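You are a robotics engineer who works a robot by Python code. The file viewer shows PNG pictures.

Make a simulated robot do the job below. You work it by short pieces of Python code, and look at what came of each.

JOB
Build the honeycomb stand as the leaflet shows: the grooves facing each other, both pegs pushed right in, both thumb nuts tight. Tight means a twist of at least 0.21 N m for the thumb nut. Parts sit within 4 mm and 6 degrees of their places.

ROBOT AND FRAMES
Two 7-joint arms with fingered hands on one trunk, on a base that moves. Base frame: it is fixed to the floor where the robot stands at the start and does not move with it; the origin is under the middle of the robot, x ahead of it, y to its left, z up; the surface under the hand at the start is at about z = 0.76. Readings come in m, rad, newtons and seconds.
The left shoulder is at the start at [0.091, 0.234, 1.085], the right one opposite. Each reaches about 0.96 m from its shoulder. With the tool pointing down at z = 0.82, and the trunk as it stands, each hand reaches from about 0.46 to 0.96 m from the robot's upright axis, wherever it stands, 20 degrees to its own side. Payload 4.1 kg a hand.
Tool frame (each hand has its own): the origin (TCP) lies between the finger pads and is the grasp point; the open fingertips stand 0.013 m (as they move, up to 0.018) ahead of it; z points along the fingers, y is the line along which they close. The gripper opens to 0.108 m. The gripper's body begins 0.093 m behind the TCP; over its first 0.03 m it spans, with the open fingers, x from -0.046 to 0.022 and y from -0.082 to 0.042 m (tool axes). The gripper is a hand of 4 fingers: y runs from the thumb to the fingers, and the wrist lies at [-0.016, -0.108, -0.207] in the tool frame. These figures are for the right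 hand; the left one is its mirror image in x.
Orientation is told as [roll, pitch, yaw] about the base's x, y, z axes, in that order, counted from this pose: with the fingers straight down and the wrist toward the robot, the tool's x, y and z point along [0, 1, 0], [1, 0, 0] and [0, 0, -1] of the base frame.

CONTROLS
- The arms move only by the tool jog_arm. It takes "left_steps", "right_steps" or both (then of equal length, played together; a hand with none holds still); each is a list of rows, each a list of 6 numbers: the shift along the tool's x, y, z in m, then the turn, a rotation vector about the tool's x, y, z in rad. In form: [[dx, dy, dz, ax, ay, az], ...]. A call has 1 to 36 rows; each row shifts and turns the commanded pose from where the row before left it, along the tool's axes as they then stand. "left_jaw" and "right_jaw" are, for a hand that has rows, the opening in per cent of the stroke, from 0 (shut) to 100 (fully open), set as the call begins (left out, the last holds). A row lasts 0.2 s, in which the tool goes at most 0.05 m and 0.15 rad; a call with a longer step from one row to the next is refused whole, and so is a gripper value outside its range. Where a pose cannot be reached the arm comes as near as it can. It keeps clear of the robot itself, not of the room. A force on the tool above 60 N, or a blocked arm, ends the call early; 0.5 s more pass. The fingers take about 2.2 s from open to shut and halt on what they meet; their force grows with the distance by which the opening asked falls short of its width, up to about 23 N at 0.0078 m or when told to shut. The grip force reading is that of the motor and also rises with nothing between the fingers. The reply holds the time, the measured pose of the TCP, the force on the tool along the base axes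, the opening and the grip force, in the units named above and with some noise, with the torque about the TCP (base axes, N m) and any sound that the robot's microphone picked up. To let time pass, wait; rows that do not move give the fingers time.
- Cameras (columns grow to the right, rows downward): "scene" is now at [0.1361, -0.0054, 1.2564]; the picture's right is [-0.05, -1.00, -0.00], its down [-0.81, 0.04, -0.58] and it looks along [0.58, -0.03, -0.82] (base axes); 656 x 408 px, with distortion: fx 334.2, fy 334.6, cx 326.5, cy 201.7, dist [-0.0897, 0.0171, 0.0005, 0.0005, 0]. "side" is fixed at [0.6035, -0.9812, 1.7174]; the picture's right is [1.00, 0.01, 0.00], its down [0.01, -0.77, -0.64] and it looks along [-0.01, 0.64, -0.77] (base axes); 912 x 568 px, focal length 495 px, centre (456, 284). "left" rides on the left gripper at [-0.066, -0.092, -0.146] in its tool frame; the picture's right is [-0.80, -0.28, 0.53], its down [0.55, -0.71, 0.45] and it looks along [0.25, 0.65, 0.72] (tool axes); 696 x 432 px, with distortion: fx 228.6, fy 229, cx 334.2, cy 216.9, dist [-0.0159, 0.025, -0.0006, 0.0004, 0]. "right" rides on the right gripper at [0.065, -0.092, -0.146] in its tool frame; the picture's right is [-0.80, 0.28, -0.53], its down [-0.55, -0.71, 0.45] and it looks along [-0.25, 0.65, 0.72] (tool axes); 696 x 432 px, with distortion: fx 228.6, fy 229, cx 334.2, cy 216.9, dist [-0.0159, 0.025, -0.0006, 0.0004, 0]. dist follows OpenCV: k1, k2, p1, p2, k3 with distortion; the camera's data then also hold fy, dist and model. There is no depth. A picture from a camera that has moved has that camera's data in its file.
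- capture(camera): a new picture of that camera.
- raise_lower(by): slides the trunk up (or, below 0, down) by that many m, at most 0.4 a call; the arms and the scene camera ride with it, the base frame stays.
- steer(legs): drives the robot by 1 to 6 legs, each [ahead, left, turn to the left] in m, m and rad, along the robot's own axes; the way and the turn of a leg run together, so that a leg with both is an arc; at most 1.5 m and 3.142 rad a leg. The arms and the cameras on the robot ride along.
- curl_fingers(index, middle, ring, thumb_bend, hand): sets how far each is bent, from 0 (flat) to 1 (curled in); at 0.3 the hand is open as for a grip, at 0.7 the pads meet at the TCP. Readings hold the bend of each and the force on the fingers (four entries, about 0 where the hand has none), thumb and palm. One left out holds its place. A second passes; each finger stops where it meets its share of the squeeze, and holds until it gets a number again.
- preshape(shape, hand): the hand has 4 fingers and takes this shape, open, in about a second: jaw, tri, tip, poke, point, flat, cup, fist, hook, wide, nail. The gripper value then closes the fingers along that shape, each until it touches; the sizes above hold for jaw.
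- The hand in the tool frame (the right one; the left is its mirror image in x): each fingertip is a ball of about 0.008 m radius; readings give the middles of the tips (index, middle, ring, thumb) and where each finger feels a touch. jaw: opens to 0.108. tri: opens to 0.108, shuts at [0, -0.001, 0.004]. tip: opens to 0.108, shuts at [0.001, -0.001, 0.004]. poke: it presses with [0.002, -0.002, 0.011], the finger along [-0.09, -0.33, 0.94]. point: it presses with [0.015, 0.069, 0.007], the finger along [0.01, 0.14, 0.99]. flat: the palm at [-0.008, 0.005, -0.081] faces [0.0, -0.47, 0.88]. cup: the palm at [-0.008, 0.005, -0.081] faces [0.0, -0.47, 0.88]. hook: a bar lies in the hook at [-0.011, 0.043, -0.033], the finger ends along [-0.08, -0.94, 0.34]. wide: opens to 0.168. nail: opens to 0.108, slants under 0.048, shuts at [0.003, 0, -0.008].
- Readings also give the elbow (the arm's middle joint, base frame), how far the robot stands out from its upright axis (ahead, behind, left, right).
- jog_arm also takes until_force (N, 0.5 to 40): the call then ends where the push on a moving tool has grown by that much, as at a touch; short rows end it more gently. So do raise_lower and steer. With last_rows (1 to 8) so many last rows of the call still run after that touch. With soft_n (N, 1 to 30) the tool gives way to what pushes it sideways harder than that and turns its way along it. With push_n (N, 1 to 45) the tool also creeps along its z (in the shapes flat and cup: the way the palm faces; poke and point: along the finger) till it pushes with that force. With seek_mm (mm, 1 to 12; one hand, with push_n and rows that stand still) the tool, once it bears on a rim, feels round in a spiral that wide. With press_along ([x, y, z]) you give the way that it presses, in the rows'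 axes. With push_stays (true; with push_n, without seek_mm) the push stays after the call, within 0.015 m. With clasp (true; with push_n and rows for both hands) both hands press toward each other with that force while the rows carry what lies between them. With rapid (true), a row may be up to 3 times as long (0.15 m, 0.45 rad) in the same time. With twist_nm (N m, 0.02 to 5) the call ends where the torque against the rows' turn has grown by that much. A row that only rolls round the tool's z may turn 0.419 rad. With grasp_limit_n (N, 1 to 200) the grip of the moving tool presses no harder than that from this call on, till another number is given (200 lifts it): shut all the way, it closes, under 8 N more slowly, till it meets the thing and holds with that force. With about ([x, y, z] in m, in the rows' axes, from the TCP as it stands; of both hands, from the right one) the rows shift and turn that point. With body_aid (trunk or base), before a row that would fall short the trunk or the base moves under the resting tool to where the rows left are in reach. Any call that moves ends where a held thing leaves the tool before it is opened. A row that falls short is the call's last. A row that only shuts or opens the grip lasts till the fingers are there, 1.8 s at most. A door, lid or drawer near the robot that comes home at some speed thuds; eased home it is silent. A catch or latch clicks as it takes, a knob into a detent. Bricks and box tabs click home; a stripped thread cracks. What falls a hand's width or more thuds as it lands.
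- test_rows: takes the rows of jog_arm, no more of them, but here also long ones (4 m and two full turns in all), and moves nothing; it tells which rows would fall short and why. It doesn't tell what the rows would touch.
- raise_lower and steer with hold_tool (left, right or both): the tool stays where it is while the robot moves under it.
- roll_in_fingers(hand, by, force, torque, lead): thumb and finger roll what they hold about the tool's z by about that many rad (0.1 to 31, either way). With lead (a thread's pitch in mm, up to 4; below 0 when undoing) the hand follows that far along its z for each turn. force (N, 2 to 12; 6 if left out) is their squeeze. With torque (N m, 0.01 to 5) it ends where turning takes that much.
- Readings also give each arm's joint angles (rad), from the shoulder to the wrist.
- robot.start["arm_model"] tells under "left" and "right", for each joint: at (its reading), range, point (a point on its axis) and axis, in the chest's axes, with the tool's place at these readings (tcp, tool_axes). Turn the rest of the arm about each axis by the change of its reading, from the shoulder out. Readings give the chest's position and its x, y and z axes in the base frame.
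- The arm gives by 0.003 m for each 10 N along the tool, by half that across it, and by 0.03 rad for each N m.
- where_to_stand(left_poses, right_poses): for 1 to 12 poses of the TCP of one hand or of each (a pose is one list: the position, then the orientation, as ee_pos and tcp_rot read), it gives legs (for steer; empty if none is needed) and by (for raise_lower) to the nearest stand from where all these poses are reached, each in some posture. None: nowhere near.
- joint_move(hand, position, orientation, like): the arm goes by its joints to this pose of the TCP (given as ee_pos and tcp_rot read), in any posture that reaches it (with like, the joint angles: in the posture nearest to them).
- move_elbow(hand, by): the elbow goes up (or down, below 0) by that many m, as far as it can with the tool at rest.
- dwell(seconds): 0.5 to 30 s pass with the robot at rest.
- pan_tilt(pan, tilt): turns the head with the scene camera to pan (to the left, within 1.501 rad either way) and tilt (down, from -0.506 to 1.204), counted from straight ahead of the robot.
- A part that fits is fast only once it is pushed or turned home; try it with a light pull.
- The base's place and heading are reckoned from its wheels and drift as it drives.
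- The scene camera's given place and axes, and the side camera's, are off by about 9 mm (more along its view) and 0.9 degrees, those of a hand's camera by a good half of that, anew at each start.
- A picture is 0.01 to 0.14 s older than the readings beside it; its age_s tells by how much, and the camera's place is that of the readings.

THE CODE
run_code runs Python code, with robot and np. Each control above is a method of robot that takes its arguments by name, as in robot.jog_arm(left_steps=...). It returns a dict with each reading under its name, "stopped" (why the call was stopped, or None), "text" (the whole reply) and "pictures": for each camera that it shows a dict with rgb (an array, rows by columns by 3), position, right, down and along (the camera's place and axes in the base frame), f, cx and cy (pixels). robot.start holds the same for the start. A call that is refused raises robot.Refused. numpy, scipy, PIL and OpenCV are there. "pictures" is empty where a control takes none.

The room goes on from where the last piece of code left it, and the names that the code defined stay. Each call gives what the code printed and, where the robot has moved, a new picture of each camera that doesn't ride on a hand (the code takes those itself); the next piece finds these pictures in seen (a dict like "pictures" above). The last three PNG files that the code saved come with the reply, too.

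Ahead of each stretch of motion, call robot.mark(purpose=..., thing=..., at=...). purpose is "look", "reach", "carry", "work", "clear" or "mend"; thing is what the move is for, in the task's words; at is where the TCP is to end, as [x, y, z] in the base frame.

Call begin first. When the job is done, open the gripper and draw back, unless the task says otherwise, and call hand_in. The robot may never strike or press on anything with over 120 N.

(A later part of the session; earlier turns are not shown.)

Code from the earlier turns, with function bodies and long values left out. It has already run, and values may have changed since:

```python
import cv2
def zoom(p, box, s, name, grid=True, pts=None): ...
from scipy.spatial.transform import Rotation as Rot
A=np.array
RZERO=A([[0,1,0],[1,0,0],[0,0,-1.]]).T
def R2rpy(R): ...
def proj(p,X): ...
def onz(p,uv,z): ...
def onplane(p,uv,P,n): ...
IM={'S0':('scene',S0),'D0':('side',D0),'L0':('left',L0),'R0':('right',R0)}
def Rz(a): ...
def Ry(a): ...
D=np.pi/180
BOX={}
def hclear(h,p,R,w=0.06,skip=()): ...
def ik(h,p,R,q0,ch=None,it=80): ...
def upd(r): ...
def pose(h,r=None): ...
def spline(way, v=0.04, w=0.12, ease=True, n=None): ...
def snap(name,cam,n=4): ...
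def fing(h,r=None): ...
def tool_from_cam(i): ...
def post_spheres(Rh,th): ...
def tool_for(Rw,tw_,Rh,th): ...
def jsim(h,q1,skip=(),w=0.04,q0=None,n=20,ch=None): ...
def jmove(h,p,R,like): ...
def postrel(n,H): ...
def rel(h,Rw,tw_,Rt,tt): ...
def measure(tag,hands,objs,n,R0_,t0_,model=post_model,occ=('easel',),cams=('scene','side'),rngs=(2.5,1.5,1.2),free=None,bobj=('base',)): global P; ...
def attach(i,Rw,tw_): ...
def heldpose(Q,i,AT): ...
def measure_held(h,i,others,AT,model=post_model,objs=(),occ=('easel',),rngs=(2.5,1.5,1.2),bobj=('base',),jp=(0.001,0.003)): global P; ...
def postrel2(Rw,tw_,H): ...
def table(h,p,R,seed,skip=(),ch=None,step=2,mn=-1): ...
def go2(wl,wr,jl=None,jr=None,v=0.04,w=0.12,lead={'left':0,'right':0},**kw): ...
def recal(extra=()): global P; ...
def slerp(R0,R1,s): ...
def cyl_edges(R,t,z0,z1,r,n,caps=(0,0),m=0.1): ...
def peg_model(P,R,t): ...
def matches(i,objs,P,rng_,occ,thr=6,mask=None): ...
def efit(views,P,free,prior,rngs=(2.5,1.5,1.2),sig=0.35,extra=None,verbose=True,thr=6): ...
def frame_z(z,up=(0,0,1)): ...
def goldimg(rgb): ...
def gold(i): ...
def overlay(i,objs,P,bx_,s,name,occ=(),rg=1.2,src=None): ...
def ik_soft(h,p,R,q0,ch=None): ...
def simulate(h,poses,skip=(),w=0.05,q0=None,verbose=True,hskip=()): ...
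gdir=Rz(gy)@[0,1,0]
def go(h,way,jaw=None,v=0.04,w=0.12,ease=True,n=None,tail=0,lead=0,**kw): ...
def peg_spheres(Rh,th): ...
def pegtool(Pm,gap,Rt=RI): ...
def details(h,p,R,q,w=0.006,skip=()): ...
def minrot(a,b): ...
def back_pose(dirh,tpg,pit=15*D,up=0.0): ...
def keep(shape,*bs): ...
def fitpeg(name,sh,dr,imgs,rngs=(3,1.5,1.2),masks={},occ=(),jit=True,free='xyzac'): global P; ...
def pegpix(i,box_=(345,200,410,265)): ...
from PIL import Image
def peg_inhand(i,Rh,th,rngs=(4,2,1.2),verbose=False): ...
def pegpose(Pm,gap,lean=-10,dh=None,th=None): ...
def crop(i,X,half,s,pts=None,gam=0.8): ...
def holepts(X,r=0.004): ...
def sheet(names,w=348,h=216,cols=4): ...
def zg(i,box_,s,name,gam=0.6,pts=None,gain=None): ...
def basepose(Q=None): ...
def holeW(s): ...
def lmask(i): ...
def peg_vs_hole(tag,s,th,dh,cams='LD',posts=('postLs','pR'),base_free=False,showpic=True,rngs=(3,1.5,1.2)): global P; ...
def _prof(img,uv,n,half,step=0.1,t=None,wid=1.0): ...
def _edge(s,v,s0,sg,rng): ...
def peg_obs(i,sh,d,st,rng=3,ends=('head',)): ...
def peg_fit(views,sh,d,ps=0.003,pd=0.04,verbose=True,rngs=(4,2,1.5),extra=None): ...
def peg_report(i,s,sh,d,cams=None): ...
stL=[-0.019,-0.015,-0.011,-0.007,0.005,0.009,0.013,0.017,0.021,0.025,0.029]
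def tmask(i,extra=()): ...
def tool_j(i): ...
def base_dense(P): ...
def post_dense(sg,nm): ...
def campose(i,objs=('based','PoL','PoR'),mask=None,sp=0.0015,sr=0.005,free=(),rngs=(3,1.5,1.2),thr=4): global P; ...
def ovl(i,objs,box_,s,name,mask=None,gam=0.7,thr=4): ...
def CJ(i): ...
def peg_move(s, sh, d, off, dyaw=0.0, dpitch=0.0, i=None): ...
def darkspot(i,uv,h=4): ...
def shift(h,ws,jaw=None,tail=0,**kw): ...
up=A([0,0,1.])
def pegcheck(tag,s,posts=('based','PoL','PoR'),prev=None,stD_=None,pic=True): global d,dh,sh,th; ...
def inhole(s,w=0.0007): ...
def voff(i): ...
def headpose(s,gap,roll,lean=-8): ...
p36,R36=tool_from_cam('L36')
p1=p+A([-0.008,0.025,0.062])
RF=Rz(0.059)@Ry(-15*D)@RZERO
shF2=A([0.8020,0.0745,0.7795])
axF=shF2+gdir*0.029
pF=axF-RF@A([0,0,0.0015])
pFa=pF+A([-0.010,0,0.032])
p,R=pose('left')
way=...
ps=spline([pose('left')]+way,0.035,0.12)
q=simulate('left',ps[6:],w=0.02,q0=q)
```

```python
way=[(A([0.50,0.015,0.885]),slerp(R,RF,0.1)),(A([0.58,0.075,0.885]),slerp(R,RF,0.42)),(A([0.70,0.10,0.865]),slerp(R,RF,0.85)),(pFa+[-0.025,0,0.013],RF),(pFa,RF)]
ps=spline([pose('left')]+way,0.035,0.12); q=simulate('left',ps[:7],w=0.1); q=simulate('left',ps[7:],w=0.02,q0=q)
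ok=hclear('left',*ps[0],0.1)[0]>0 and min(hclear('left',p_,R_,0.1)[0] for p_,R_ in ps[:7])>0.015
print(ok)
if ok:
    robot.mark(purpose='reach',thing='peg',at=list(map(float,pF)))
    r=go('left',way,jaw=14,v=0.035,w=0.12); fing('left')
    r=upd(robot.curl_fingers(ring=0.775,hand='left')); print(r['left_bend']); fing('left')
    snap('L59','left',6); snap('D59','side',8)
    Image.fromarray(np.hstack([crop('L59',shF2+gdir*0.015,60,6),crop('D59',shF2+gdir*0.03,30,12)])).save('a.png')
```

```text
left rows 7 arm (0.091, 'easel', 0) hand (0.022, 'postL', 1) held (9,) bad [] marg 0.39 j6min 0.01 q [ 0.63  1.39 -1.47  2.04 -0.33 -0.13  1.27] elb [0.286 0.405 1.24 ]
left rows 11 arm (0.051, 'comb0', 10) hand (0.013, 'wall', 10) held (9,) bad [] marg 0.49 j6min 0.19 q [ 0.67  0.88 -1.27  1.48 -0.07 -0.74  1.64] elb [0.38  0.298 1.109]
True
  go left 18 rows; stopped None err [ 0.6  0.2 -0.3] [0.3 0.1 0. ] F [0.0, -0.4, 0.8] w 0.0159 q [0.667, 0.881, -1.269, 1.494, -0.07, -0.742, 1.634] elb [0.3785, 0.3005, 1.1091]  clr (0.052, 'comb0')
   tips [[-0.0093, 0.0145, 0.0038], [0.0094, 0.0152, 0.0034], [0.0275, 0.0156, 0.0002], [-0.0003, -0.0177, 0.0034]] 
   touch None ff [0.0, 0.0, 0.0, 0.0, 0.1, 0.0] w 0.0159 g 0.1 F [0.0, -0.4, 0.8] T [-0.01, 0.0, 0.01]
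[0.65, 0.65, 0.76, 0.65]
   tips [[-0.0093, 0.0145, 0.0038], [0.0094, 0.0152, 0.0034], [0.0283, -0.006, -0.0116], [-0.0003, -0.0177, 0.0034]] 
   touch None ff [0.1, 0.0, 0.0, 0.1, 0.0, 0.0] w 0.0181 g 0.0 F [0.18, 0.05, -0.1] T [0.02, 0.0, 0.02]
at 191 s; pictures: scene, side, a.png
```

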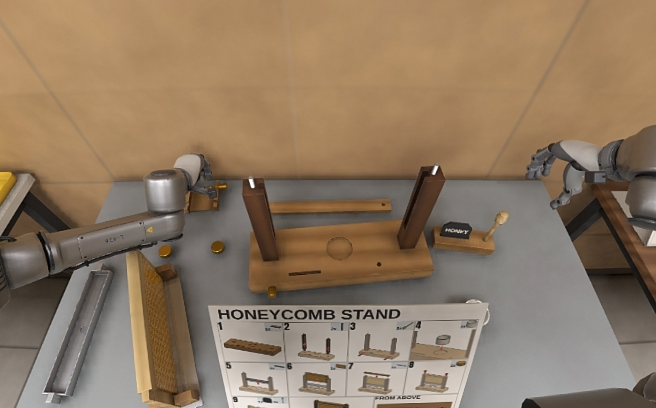

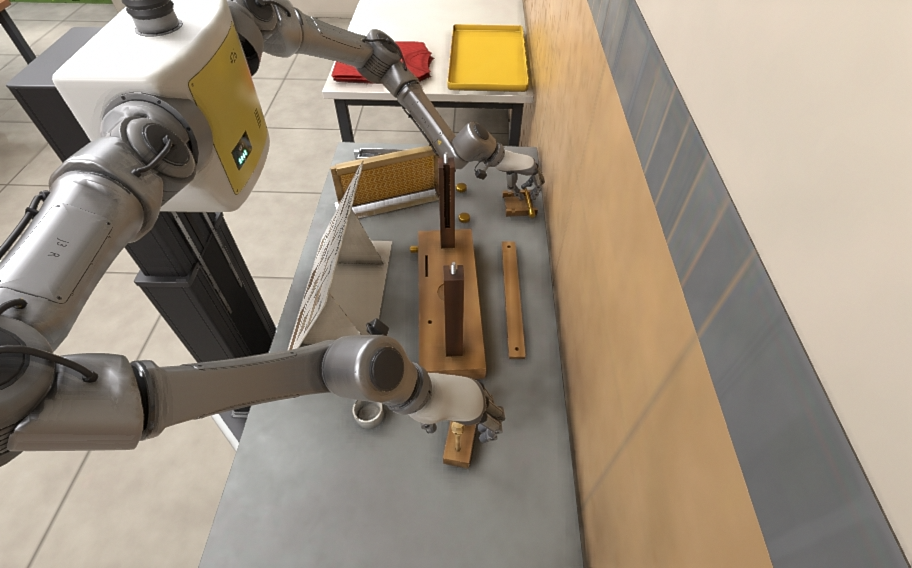

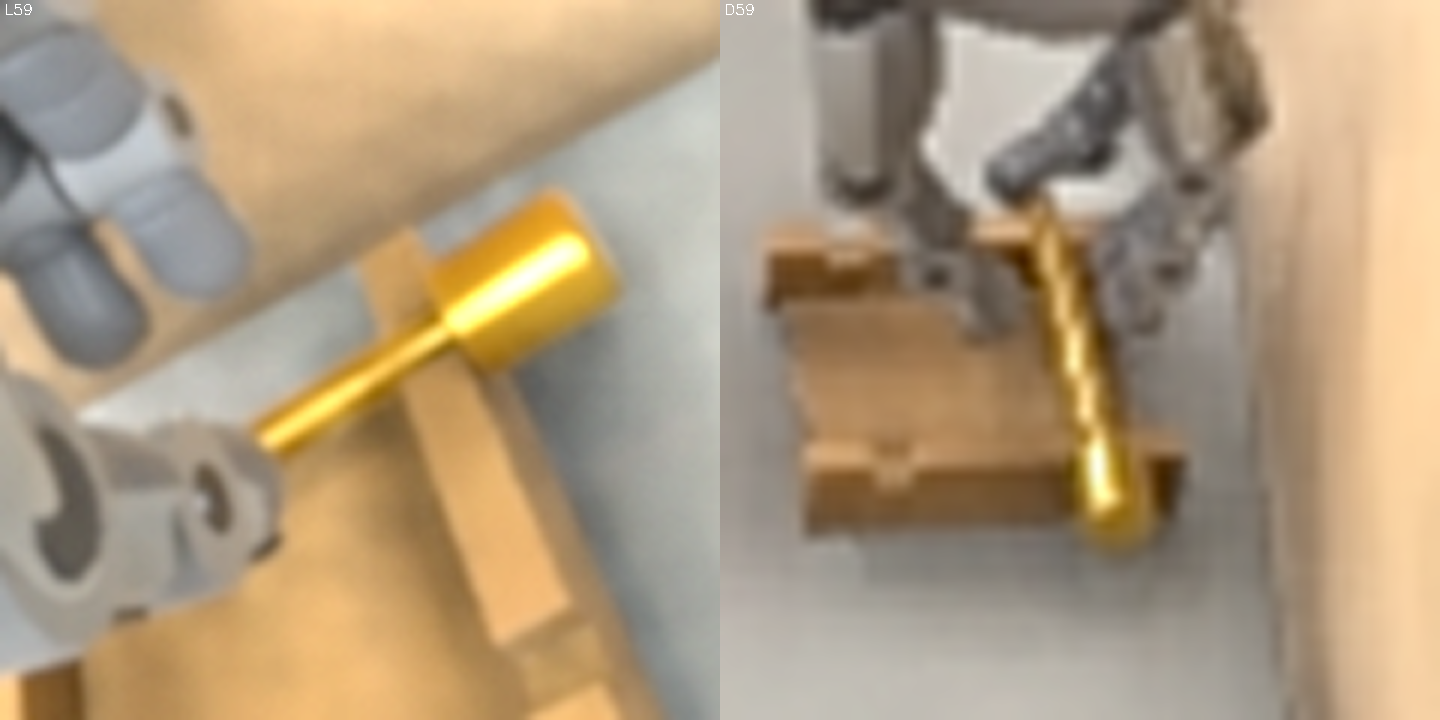

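```python
lev=lambda s_,d_:[(s_[2]-0.7795)/0.0005,d_[2]/0.004]
for V in ({'L59':(stL,('head',))},{'L59':(stL,('head',)),'D59':([-0.012,0.02,0.03,0.04,0.05,0.06,0.07],())},{'L37':(stL[:4]+[0.012,0.016],('head',))},{'L38':(stL[:4]+[0.012,0.016],('head',))}):
    s_,d_=peg_fit(V,shF2,gdir,extra=lev,pd=0.015); print(list(V),s_,d_)
shF3,dF3=peg_fit({'L59':(stL,('head',))},shF2,gdir,extra=lev,pd=0.015,verbose=False); peg_report('L59',1,shF3,dF3,['L59','D59'])
print(tool_from_cam('L59')[0],pose('left')[0],R2rpy(tool_from_cam('L59')[1])/D)
q=CJ('L59'); c0=proj(q,shF2+gdir*0.015)[0].astype(int)-60
for uv in ((400,385),(500,645),(570,610),(360,265),(415,232)): print(uv,onz(q,(c0[0]+uv[0]/6-0.5,c0[1]+uv[1]/6-0.5),0.7785))
```

```text
L59 res px [0.12, -0.1, 0.11, -0.05, -0.07, -0.27, 0.06, -0.08, -0.12, 0.17, 0.27, 0.01] radii [(-19, np.float64(8.43)), (-15, np.float64(8.52)), (-11, np.float64(8.53)), (-7, np.float64(8.41)), (5, np.float64(2.87)), (9, np.float64(3.07)), (13, np.float64(3.31)), (17, np.float64(3.21)), (21, np.float64(3.26)), (25, np.float64(3.51)), (29, np.float64(3.54))]
['L59'] [0.7995 0.0752 0.7795] [-0.0722  0.9974 -0.0006]
  L59 res px [-0.04, -0.16, 0.1, 0.11, 0.22, 0.01] radii [(-19, np.float64(8.73)), (-15, np.float64(8.87)), (-11, np.float64(8.9)), (-7, np.float64(8.74)), (9, np.float64(3.23))]
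  D59 res px [-0.27, -0.44, -0.19, -0.21, 0.15, 0.05] radii [(20, np.float64(3.41)), (30, np.float64(3.76)), (40, np.float64(4.1)), (50, np.float64(3.25)), (60, np.float64(3.66)), (70, np.float64(3.14))]
['L59', 'D59'] [0.8069 0.0767 0.7717] [-0.0441  0.999  -0.0003]
  L37 res px [0.19, -0.1, -0.01, -0.03, 0.0] radii [(-19, np.float64(7.99)), (-15, np.float64(7.91)), (-11, np.float64(8.14)), (12, np.float64(3.13))]
['L37'] [0.7996 0.0747 0.7794] [-0.0521  0.9986  0.0004]
  L38 res px [0.15, 0.02, -0.04, -0.06, -0.04, 0.0] radii [(-19, np.float64(8.04)), (-15, np.float64(8.14)), (-11, np.float64(7.8)), (-7, np.float64(7.8)), (12, np.float64(2.89))]
['L38'] [0.8007 0.0751 0.7795] [-0.0479  0.9989  0.0007]
tip - hole (base axes, mm) [316.6 246.3 -14.1] dir [-0.003  1.    -0.001]  in hand: sh [-29.9  -0.2  32.9] dir [ 1.    -0.014  0.003] tip [67.1 -1.6 33.1]
[0.7894 0.1044 0.8114] [0.7903 0.1034 0.8124] [  0.339  -15.0278   3.3161]
(400, 385) [0.7955 0.0855 0.7785]
(500, 645) [0.7549 0.0818 0.7785]
(570, 610) [0.7552 0.0725 0.7785]
(360, 265) [0.8199 0.0868 0.7785]
(415, 232) [0.8202 0.0767 0.7785]
at 191 s; pictures: a.png
```

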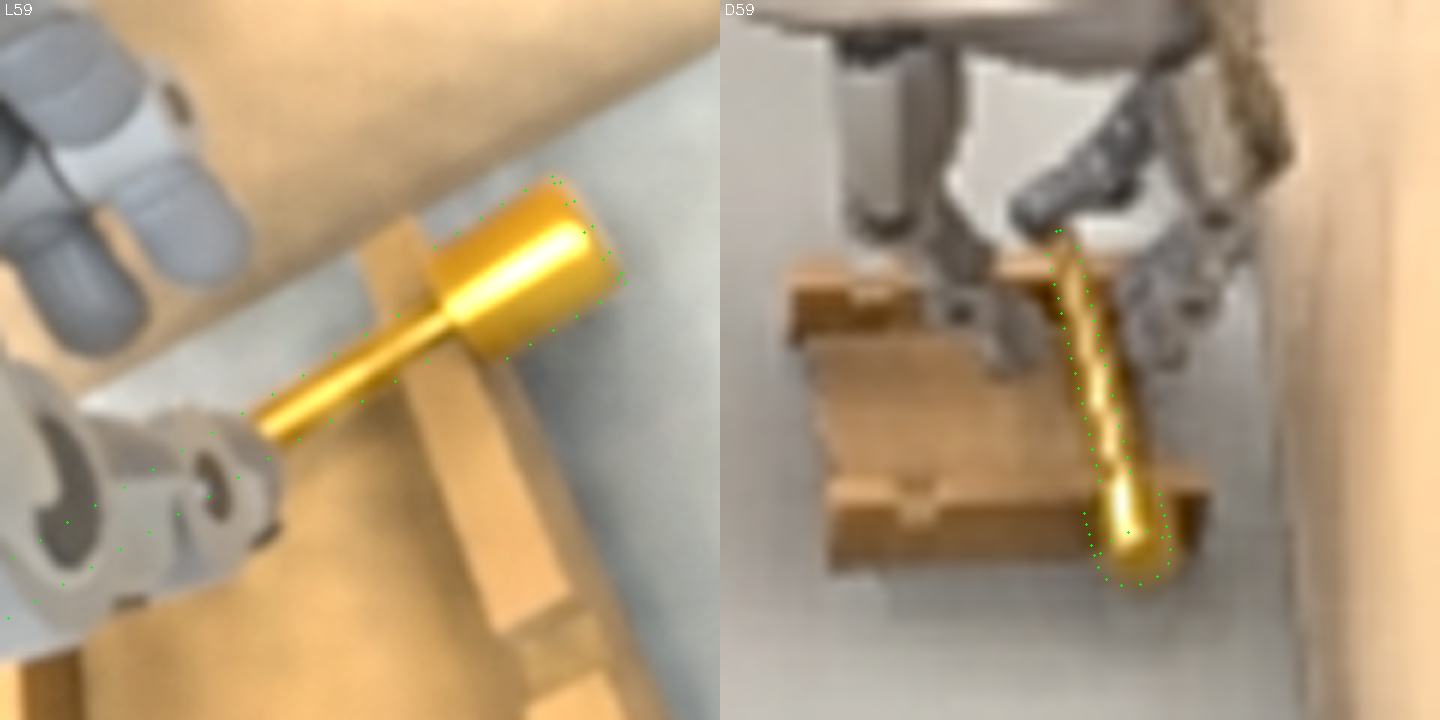

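```python
r=upd(robot.curl_fingers(ring=0.785,thumb_bend=0.672,hand='left')); print(r['left_bend']); fing('left')
RF=Rz(0.062)@Ry(-12.5*D)@RZERO; dF=Rz(0.062)@A([0,1,0]); ax=shF3+dF*0.030; ax[2]=0.7792
pF=ax-RF@A([0,0.0,0.0015]); pc,Rc=tool_from_cam('L59'); p,R=pose('left')
tgt=(p+(pF-pc),RF@Rc.T@R); print(tgt[0])
r=go('left',[tgt],v=0.006,until_force=3,tail=1); fing('left')
snap('L60','left',6)
s_,d_=peg_fit({'L60':(stL[:4]+[0.008,0.012,0.016,0.02],('head',))},shF3,dF3,extra=lev,pd=0.01); peg_report('L60',1,s_,d_)
p,R=tool_from_cam('L60'); print('shaft at pinch',R.T@(s_+d_*0.030-p))
zoom(IM['L60'][1],(270,170,420,320),6,'a.png')
```

```text
[0.65, 0.65, 0.78, 0.67]
   tips [[-0.0093, 0.0145, 0.0038], [0.0094, 0.0152, 0.0034], [0.0261, -0.0096, -0.0161], [-0.0006, -0.013, 0.0032]] 
   touch None ff [0.1, 0.1, 0.0, 0.0, 0.1, 0.1] w 0.0142 g 0.0 F [-0.09, -0.16, 0.0] T [0.0, 0.01, 0.03]
[0.7982 0.1042 0.7817]
  go left 9 rows; stopped stopped in row 9 (left hand): the force on the tool changed by as much as was asked; the commanded pose now lies on the row's line, as far along as the tool got err [ 0.7 -2.2  1. ] [-0.2 -0.1 -0.3] F [-0.3, 0.2, -0.3] w 0.0149 q [0.677, 0.831, -1.292, 1.384, -0.037, -0.674, 1.627] elb [0.3856, 0.2841, 1.0999]  clr (0.035, 'comb0')
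   tips [[-0.0093, 0.0145, 0.0038], [0.0094, 0.0152, 0.0034], [0.0261, -0.0096, -0.0161], [-0.0006, -0.013, 0.0032]] 
   touch None ff [0.0, 0.0, 0.1, 0.0, 0.2, 0.1] w 0.0149 g 0.0 F [-0.3, 0.2, -0.3] T [0.01, 0.01, -0.01]
  L60 res px [0.16, 0.13, -0.11, 0.02, -0.59, -0.57, 0.19, 0.1, -0.01] radii [(-19, np.float64(8.42)), (-15, np.float64(8.47)), (-11, np.float64(8.29)), (-7, np.float64(8.3)), (8, np.float64(3.2)), (12, np.float64(3.63)), (16, np.float64(3.17)), (20, np.float64(3.45))]
tip - hole (base axes, mm) [317.9 244.8 -13.9] dir [0.008 1.    0.001]  in hand: sh [-28.7  -0.3   2.7] dir [ 1.    -0.002 -0.007] tip [68.3 -0.5  2. ]
shaft at pinch [ 0.0013 -0.0004  0.0025]
at 195 s; pictures: scene, side, a.png
```

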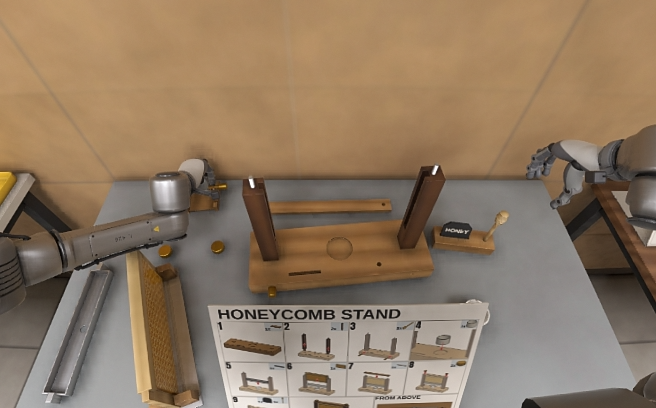

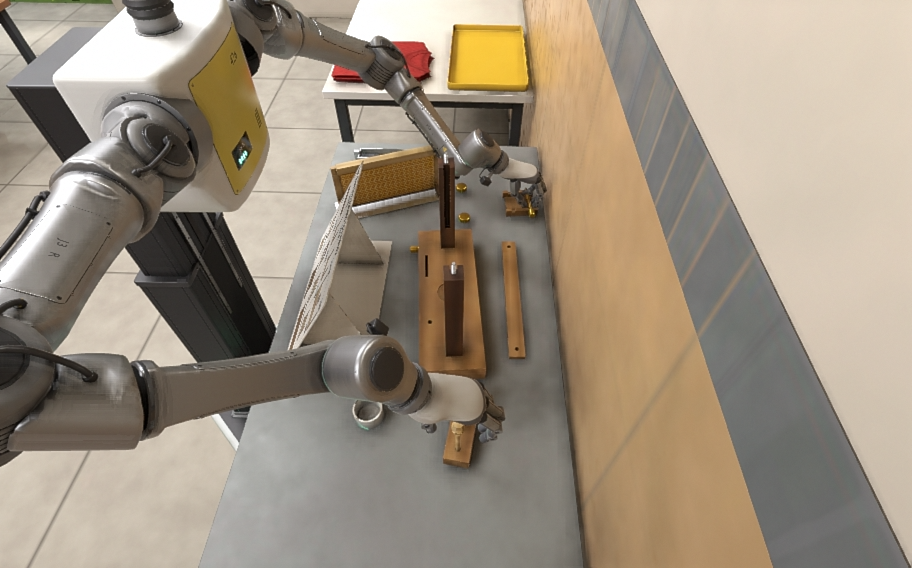

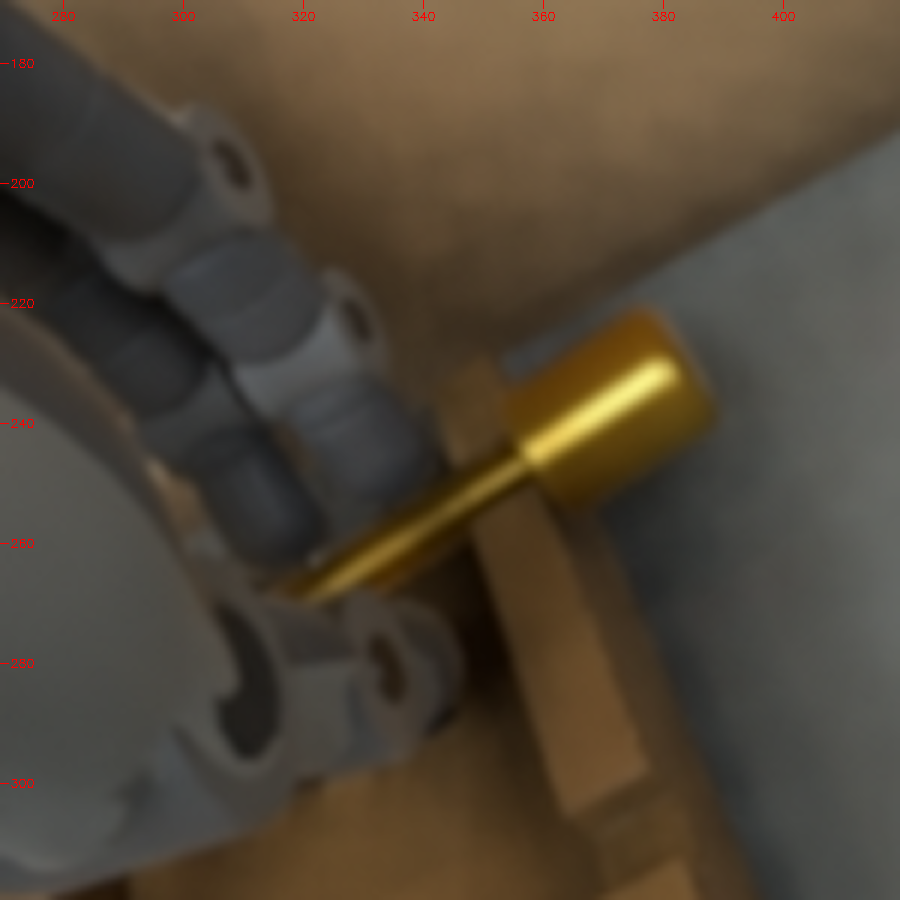

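```python
r=shift('left',[0.0016*dF-0.0012*up-0.0004*A([1,0,0])],tail=1,grasp_limit_n=7); fing('left'); print(pose('left')[0])
r=upd(robot.curl_fingers(index=0.72,middle=0.72,thumb_bend=0.715,hand='left')); print(r['left_ee_pos'],r['left_bend']); fing('left')
snap('L61','left',4)
a=IM['L60'][1]['rgb'][170:320,270:420]; b=IM['L61'][1]['rgb'][170:320,270:420]
Image.fromarray(cv2.resize(np.hstack([a,b]),None,fx=5,fy=5,interpolation=cv2.INTER_CUBIC)).save('a.png')
```

```text
shift left moved [-1.1  2.5 -0.8] stopped None F [0.1, 0.9, 1.9] T [-0.02, 0.03, 0.01] w 0.0138 
   tips [[-0.0093, 0.0145, 0.0038], [0.0094, 0.0152, 0.0034], [0.0261, -0.0096, -0.0161], [0.0003, -0.0119, 0.0025]] 
   touch [None, None, None, [-0.0043, -0.0156, 0.0135]] ff [0.0, 0.0, 0.0, 0.1, 2.2, 0.0] w 0.0138 g 0.9 F [0.1, 0.9, 1.9] T [-0.02, 0.03, 0.01]
[0.7978 0.1045 0.7819]
[0.7981, 0.1047, 0.7823] [0.69, 0.69, 0.78, 0.7]
   tips [[-0.0085, 0.0107, 0.0037], [0.0096, 0.0093, 0.0026], [0.0261, -0.0096, -0.0161], [-0.0001, -0.0117, 0.0041]] 
   touch [[-0.0089, 0.0038, 0.0032], [0.0094, 0.0029, 0.0027], None, [-0.0027, -0.0136, 0.0118]] ff [1.3, 0.9, 0.0, 0.0, 3.2, 0.0] w 0.0089 g 3.1 F [0.41, -0.36, 3.06] T [-0.03, 0.06, -0.05]
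at 197 s; pictures: scene, side, a.png
```

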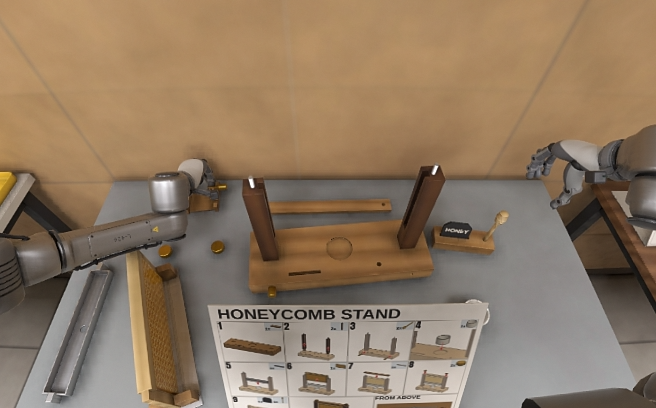

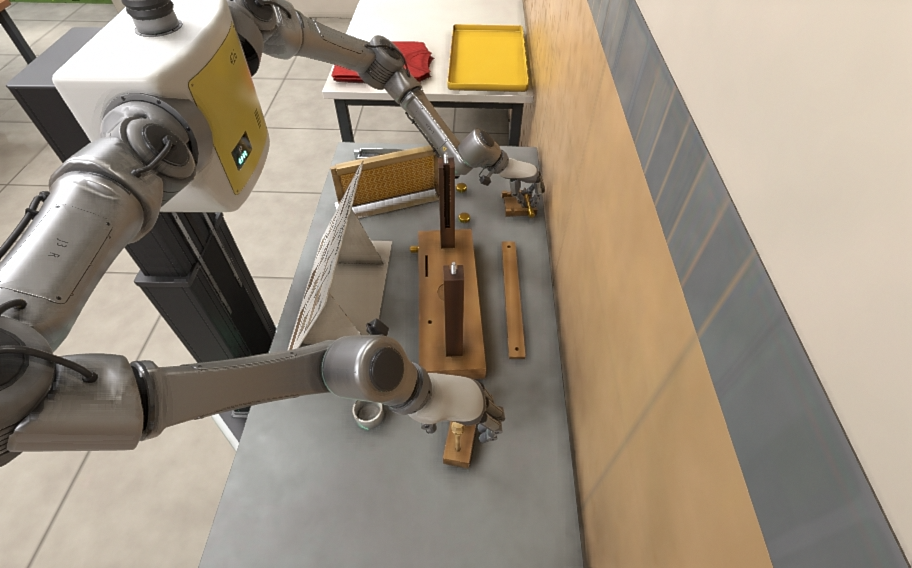

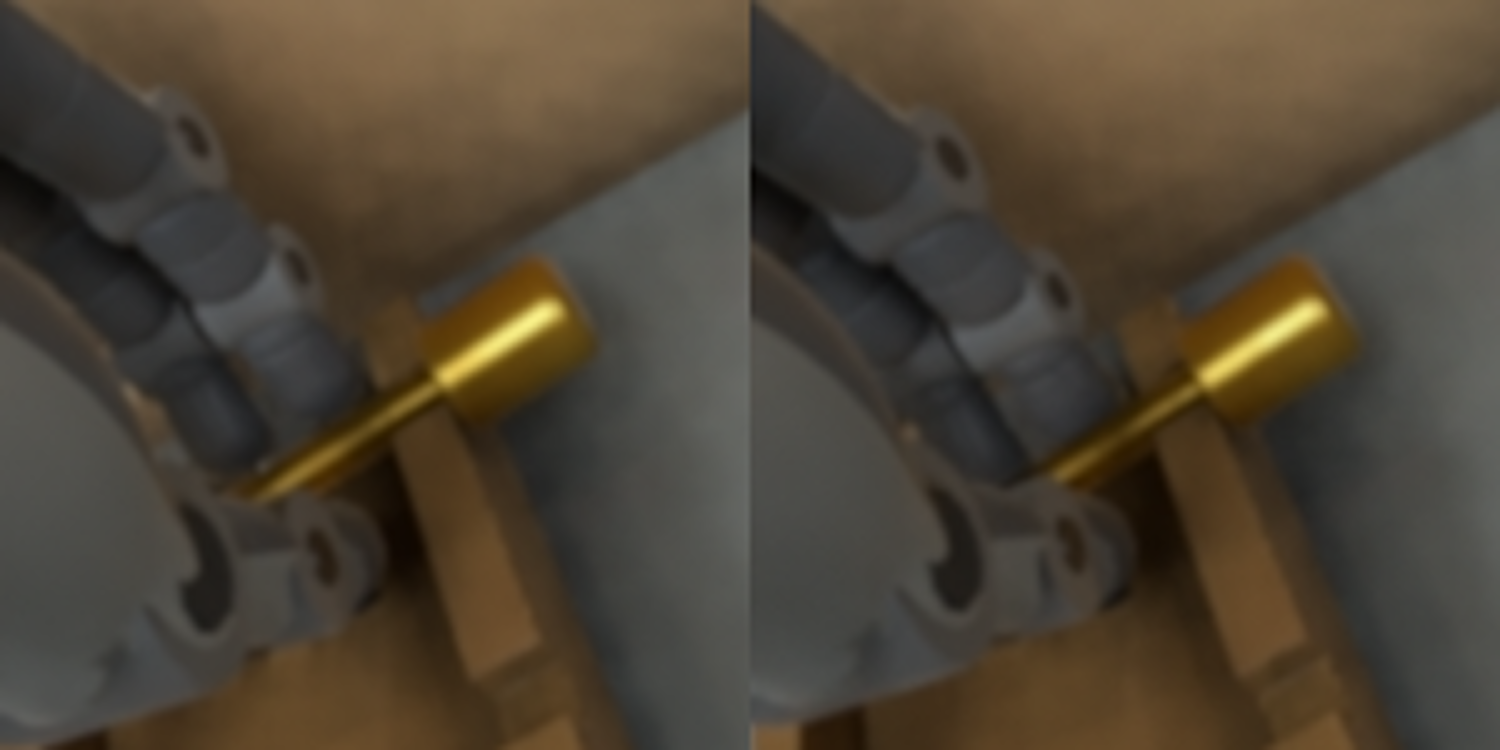

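```python
p,R=pose('left'); cpt=p+R@A([0,-0.0145,0.013]); Q=Rot.from_rotvec(dF*6.0*D).as_matrix()
tgt=(cpt+Q@(p-cpt)+[-0.0005,0,0.0003],Q@R); print(tgt[0],R2rpy(tgt[1])/D, hclear('left',*tgt,0.004,('table','pegrest','sup1','sup2')))
r=go('left',[tgt],n=4,tail=1); fing('left')
r=upd(robot.curl_fingers(index=0.72,middle=0.72,thumb_bend=0.72,hand='left')); print(r['left_ee_pos'],r['left_bend']); fing('left')
snap('L62','left',4)
a=IM['L61'][1]['rgb'][170:320,270:420]; b=IM['L62'][1]['rgb'][170:320,270:420]
Image.fromarray(cv2.resize(np.hstack([a,b]),None,fx=5,fy=5,interpolation=cv2.INTER_CUBIC)).save('a.png')
```

```text
[0.7992 0.1048 0.7813] [-0.2533 -6.6624  3.3272] (0.002, 'wall')
  go left 5 rows; stopped None err [-0.3  1.1  0.1] [ 0.1 -0.1  0. ] F [0.6, 0.2, 4.1] w 0.0092 q [0.757, 0.845, -1.363, 1.386, 0.18, -0.681, 1.525] elb [0.4075, 0.2815, 1.1205]  clr (0.058, 'comb0')
   tips [[-0.0084, 0.0095, 0.0027], [0.0088, 0.0081, 0.0028], [0.0261, -0.0096, -0.0161], [-0.0008, -0.0138, 0.0039]] 
   touch [[-0.0098, 0.0017, 0.0034], [0.0092, 0.0008, 0.0021], None, [-0.0031, -0.0153, 0.0114]] ff [0.6, 0.7, 0.0, 0.1, 3.8, 0.1] w 0.0092 g 2.6 F [0.6, 0.2, 4.1] T [-0.05, 0.07, 0.02]
[0.7987, 0.1057, 0.7813] [0.7, 0.71, 0.78, 0.69]
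   tips [[-0.0094, 0.008, 0.0025], [0.0111, 0.0067, 0.003], [0.0261, -0.0096, -0.0161], [-0.0001, -0.0122, 0.004]] 
   touch [[-0.0093, 0.0026, 0.0039], [0.0093, 0.0008, 0.0018], None, [-0.0015, -0.0115, 0.0074]] ff [2.6, 3.2, 0.0, 0.1, 10.2, 0.1] w 0.0066 g 7.7 F [0.37, 0.5, 3.71] T [-0.01, 0.06, -0.01]
at 199 s; pictures: scene, side, a.png
```

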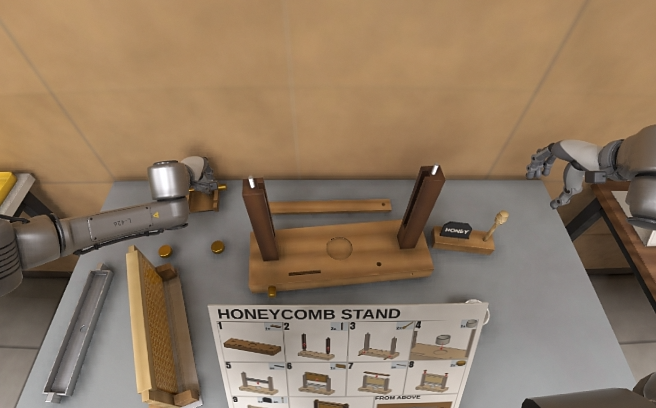

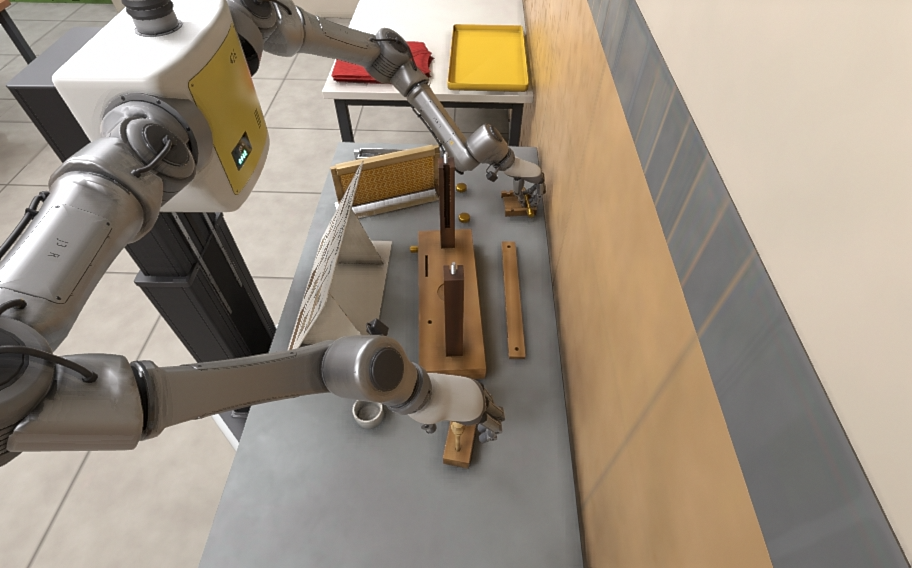

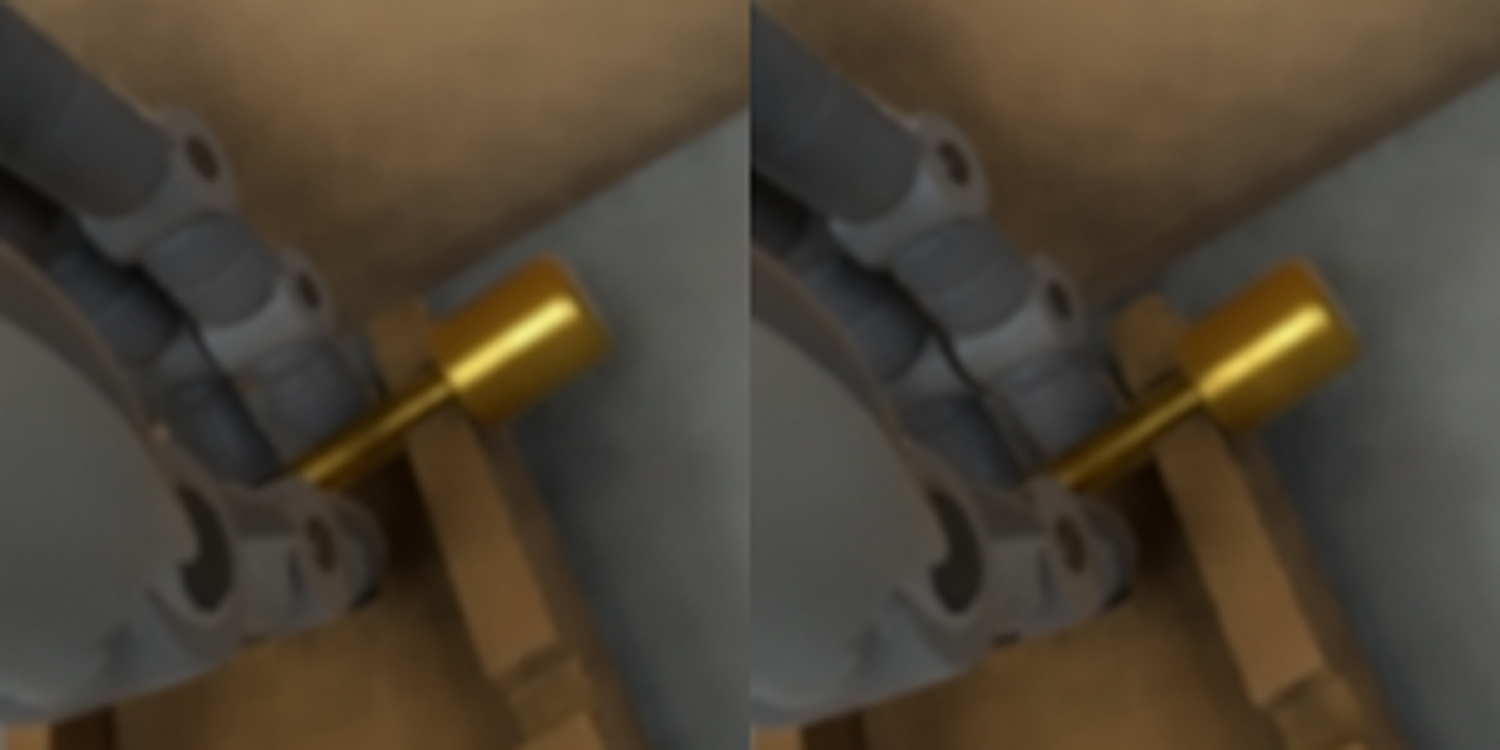

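```python
r=upd(robot.curl_fingers(index=0.672,middle=0.672,hand='left')); print(r['left_ee_pos'],r['left_bend']); fing('left')
p,R=pose('left'); cpt=p+R@A([0,-0.0135,0.013]); Q=Rot.from_rotvec(dF*2.5*D).as_matrix()
tgt=(cpt+Q@(p-cpt)+[-0.0042,0,-0.0003],Q@R); print(tgt[0],R2rpy(tgt[1])/D, hclear('left',*tgt,0.008,('table','pegrest','sup1','sup2')))
r=go('left',[tgt],n=4,tail=2); print(r['left_bend']); fing('left')
```

```text
[0.798, 0.1046, 0.7824] [0.69, 0.69, 0.78, 0.7]
   tips [[-0.0091, 0.0126, 0.0031], [0.0117, 0.0123, 0.0032], [0.0261, -0.0096, -0.0161], [-0.0001, -0.0122, 0.004]] 
   touch [None, None, None, [-0.0026, -0.0135, 0.0127]] ff [0.0, 0.1, 0.0, 0.0, 5.3, 0.0] w 0.0102 g 2.9 F [-0.55, 0.46, 3.95] T [-0.01, 0.09, -0.02]
[0.7944 0.1046 0.7816] [-0.1844 -4.2036  3.2671] (0.003, 'wall')
  go left 6 rows; stopped None err [ 1.1  1.2 -1.9] [-0.1 -0.1  0.2] F [2.1, -0.1, 3.5] w 0.0078 q [0.78, 0.85, -1.386, 1.396, 0.258, -0.689, 1.491] elb [0.4091, 0.2835, 1.1283]  clr (0.065, 'comb0')
[0.69, 0.69, 0.78, 0.69]
   tips [[-0.0078, 0.0108, 0.0035], [0.01, 0.0103, 0.003], [0.0261, -0.0096, -0.0161], [-0.0011, -0.0097, 0.0034]] 
   touch [[-0.0084, 0.0048, 0.0029], [0.0103, 0.0043, 0.0026], None, [-0.0027, -0.0096, 0.0088]] ff [0.9, 1.2, 0.1, 0.1, 4.8, 0.0] w 0.0078 g 3.5 F [1.3, 0.35, 3.63] T [0.0, 0.01, 0.03]
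at 202 s; pictures: scene, side
```

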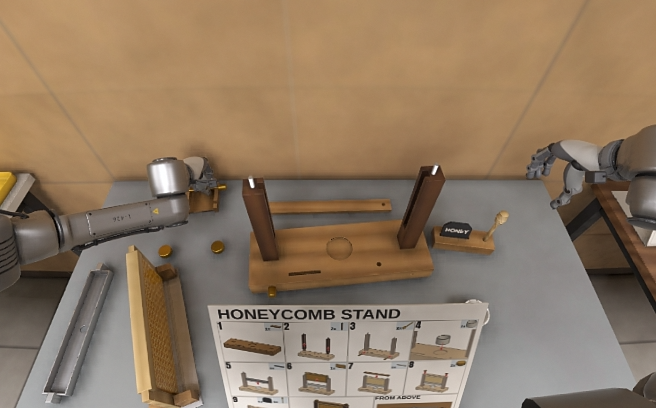

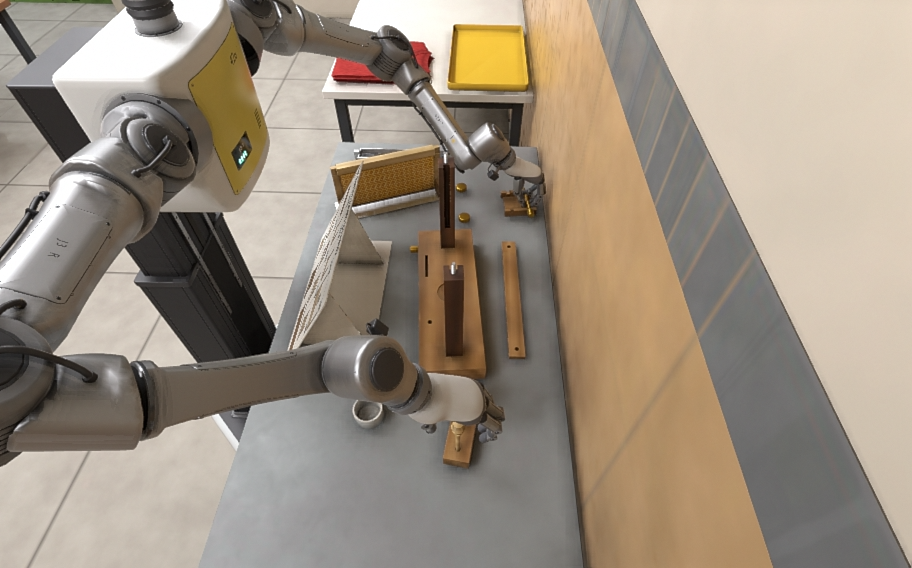

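```python
p,R=pose('left'); cpt=p+R@A([0,-0.0115,0.013]); Q=Rot.from_rotvec(dF*3*D).as_matrix()
tgt=(cpt+Q@(p-cpt)+[-0.0012,0,-0.0012],Q@R)
r=go('left',[tgt],n=3,tail=2); print(r['left_bend']); fing('left')
r=upd(robot.curl_fingers(index=0.718,middle=0.718,hand='left')); print(r['left_ee_pos'],r['left_bend']); fing('left')
snap('L63','left',4)
a=IM['L62'][1]['rgb'][170:320,270:420]; b=IM['L63'][1]['rgb'][170:320,270:420]
Image.fromarray(cv2.resize(np.hstack([a,b]),None,fx=5,fy=5,interpolation=cv2.INTER_CUBIC)).save('a.png')
```

```text
go left 5 rows; stopped None err [0.3 0.1 0.5] [-0.   0.3 -0. ] F [0.6, 0.7, 3.3] w 0.0075 q [0.822, 0.848, -1.421, 1.389, 0.377, -0.695, 1.431] elb [0.4195, 0.2776, 1.134]  clr (0.076, 'comb0')
[0.69, 0.69, 0.78, 0.68]
   tips [[-0.0078, 0.0121, 0.003], [0.0103, 0.0118, 0.003], [0.0261, -0.0096, -0.0161], [-0.0011, -0.0097, 0.0034]] 
   touch [[-0.0082, 0.0051, 0.0002], [0.01, 0.0051, 0.0007], None, [-0.0029, -0.0099, 0.0085]] ff [0.5, 0.9, 0.0, 0.0, 5.5, 0.1] w 0.0075 g 3.9 F [0.82, 0.4, 3.42] T [0.02, 0.03, 0.02]
[0.7953, 0.1058, 0.7784] [0.68, 0.69, 0.78, 0.68]
   tips [[-0.009, 0.0105, 0.0053], [0.0102, 0.0095, 0.0042], [0.0261, -0.0096, -0.0161], [-0.0011, -0.0097, 0.0034]] 
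   touch [[-0.0078, 0.009, 0.0085], [0.01, 0.0038, 0.001], None, [-0.0022, -0.0095, 0.0069]] ff [2.8, 1.5, 0.0, 0.0, 4.6, 0.1] w 0.0061 g 4.4 F [0.43, 0.58, 3.12] T [-0.04, -0.01, 0.0]
at 205 s; pictures: scene, side, a.png
```

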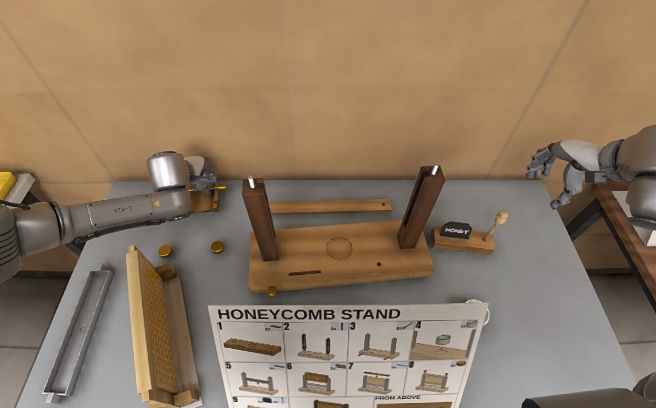

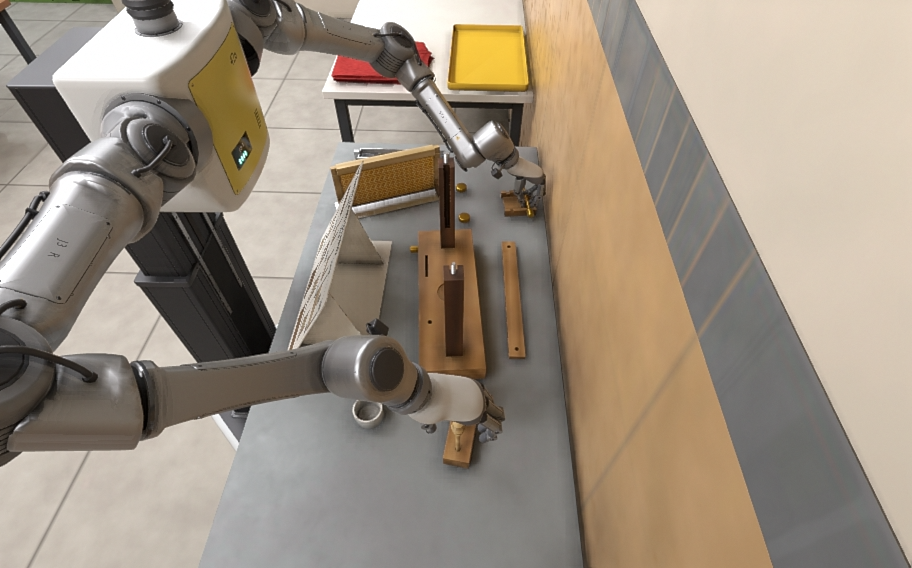

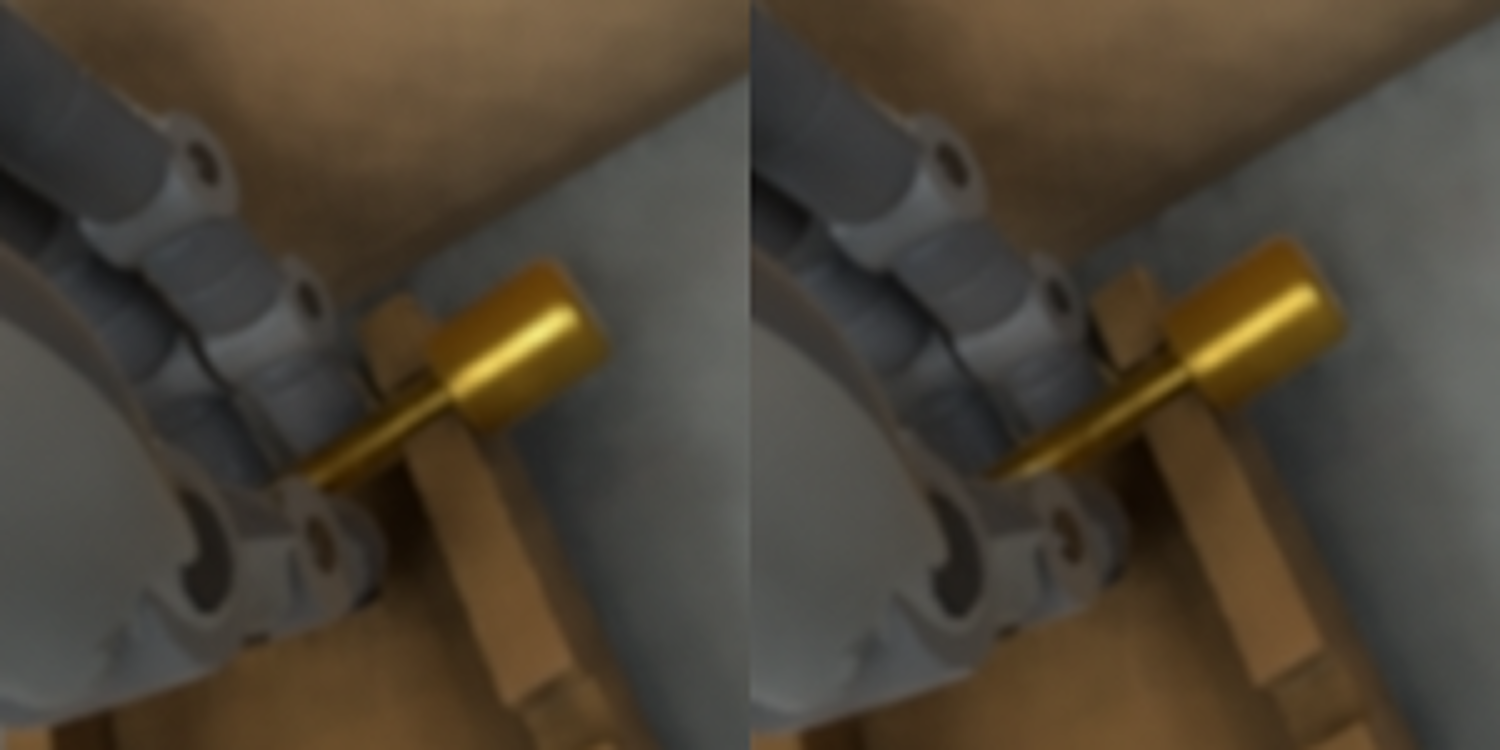

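```python
r=shift('left',[0.0013*up]); fing('left')
r=upd(robot.curl_fingers(index=0.72,middle=0.72,thumb_bend=0.718,hand='left')); print(r['left_ee_pos'],r['left_bend']); fing('left')
snap('L64','left',4)
a=IM['L63'][1]['rgb'][170:320,270:420]; b=IM['L64'][1]['rgb'][170:320,270:420]
Image.fromarray(cv2.resize(np.hstack([a,b]),None,fx=5,fy=5,interpolation=cv2.INTER_CUBIC)).save('a.png')
```

```text
shift left moved [-0.3 -2.4  1. ] stopped stopped in row 1 (left hand): the held thing left the tool; the commanded pose is now the measured one F [0.4, 0.6, 1.1] T [0.0, 0.0, -0.01] w 0.0037 
   tips [[-0.0077, 0.0062, 0.0035], [0.0104, 0.0041, 0.0012], [0.0274, -0.0103, -0.0169], [-0.001, -0.0102, 0.0038]] 
   touch [[-0.0092, 0.0012, -0.0014], [0.0085, -0.0009, -0.002], [0.0297, -0.0056, -0.0098], [-0.0016, -0.011, 0.004]] ff [1.2, 1.4, 0.4, 0.1, 3.5, 0.0] w 0.0037 g 3.2 F [0.4, 0.6, 1.1] T [0.0, 0.0, -0.01]
[0.7947, 0.1039, 0.7791] [0.72, 0.72, 0.78, 0.7]
   tips [[-0.0065, 0.0038, 0.0021], [0.0104, 0.0021, 0.0021], [0.0264, -0.0094, -0.0163], [-0.0007, -0.0076, 0.0033]] 
   touch [[-0.0069, 0.001, -0.0034], [0.0117, 0.0014, -0.0044], [0.0289, -0.0028, -0.0117], [-0.0024, -0.0039, -0.0042]] ff [3.5, 1.7, 4.5, 0.1, 5.8, 0.0] w 0.0 g 8.0 F [-0.29, 0.29, 1.58] T [0.13, 0.01, -0.03]
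at 207 s; pictures: scene, side, a.png
```

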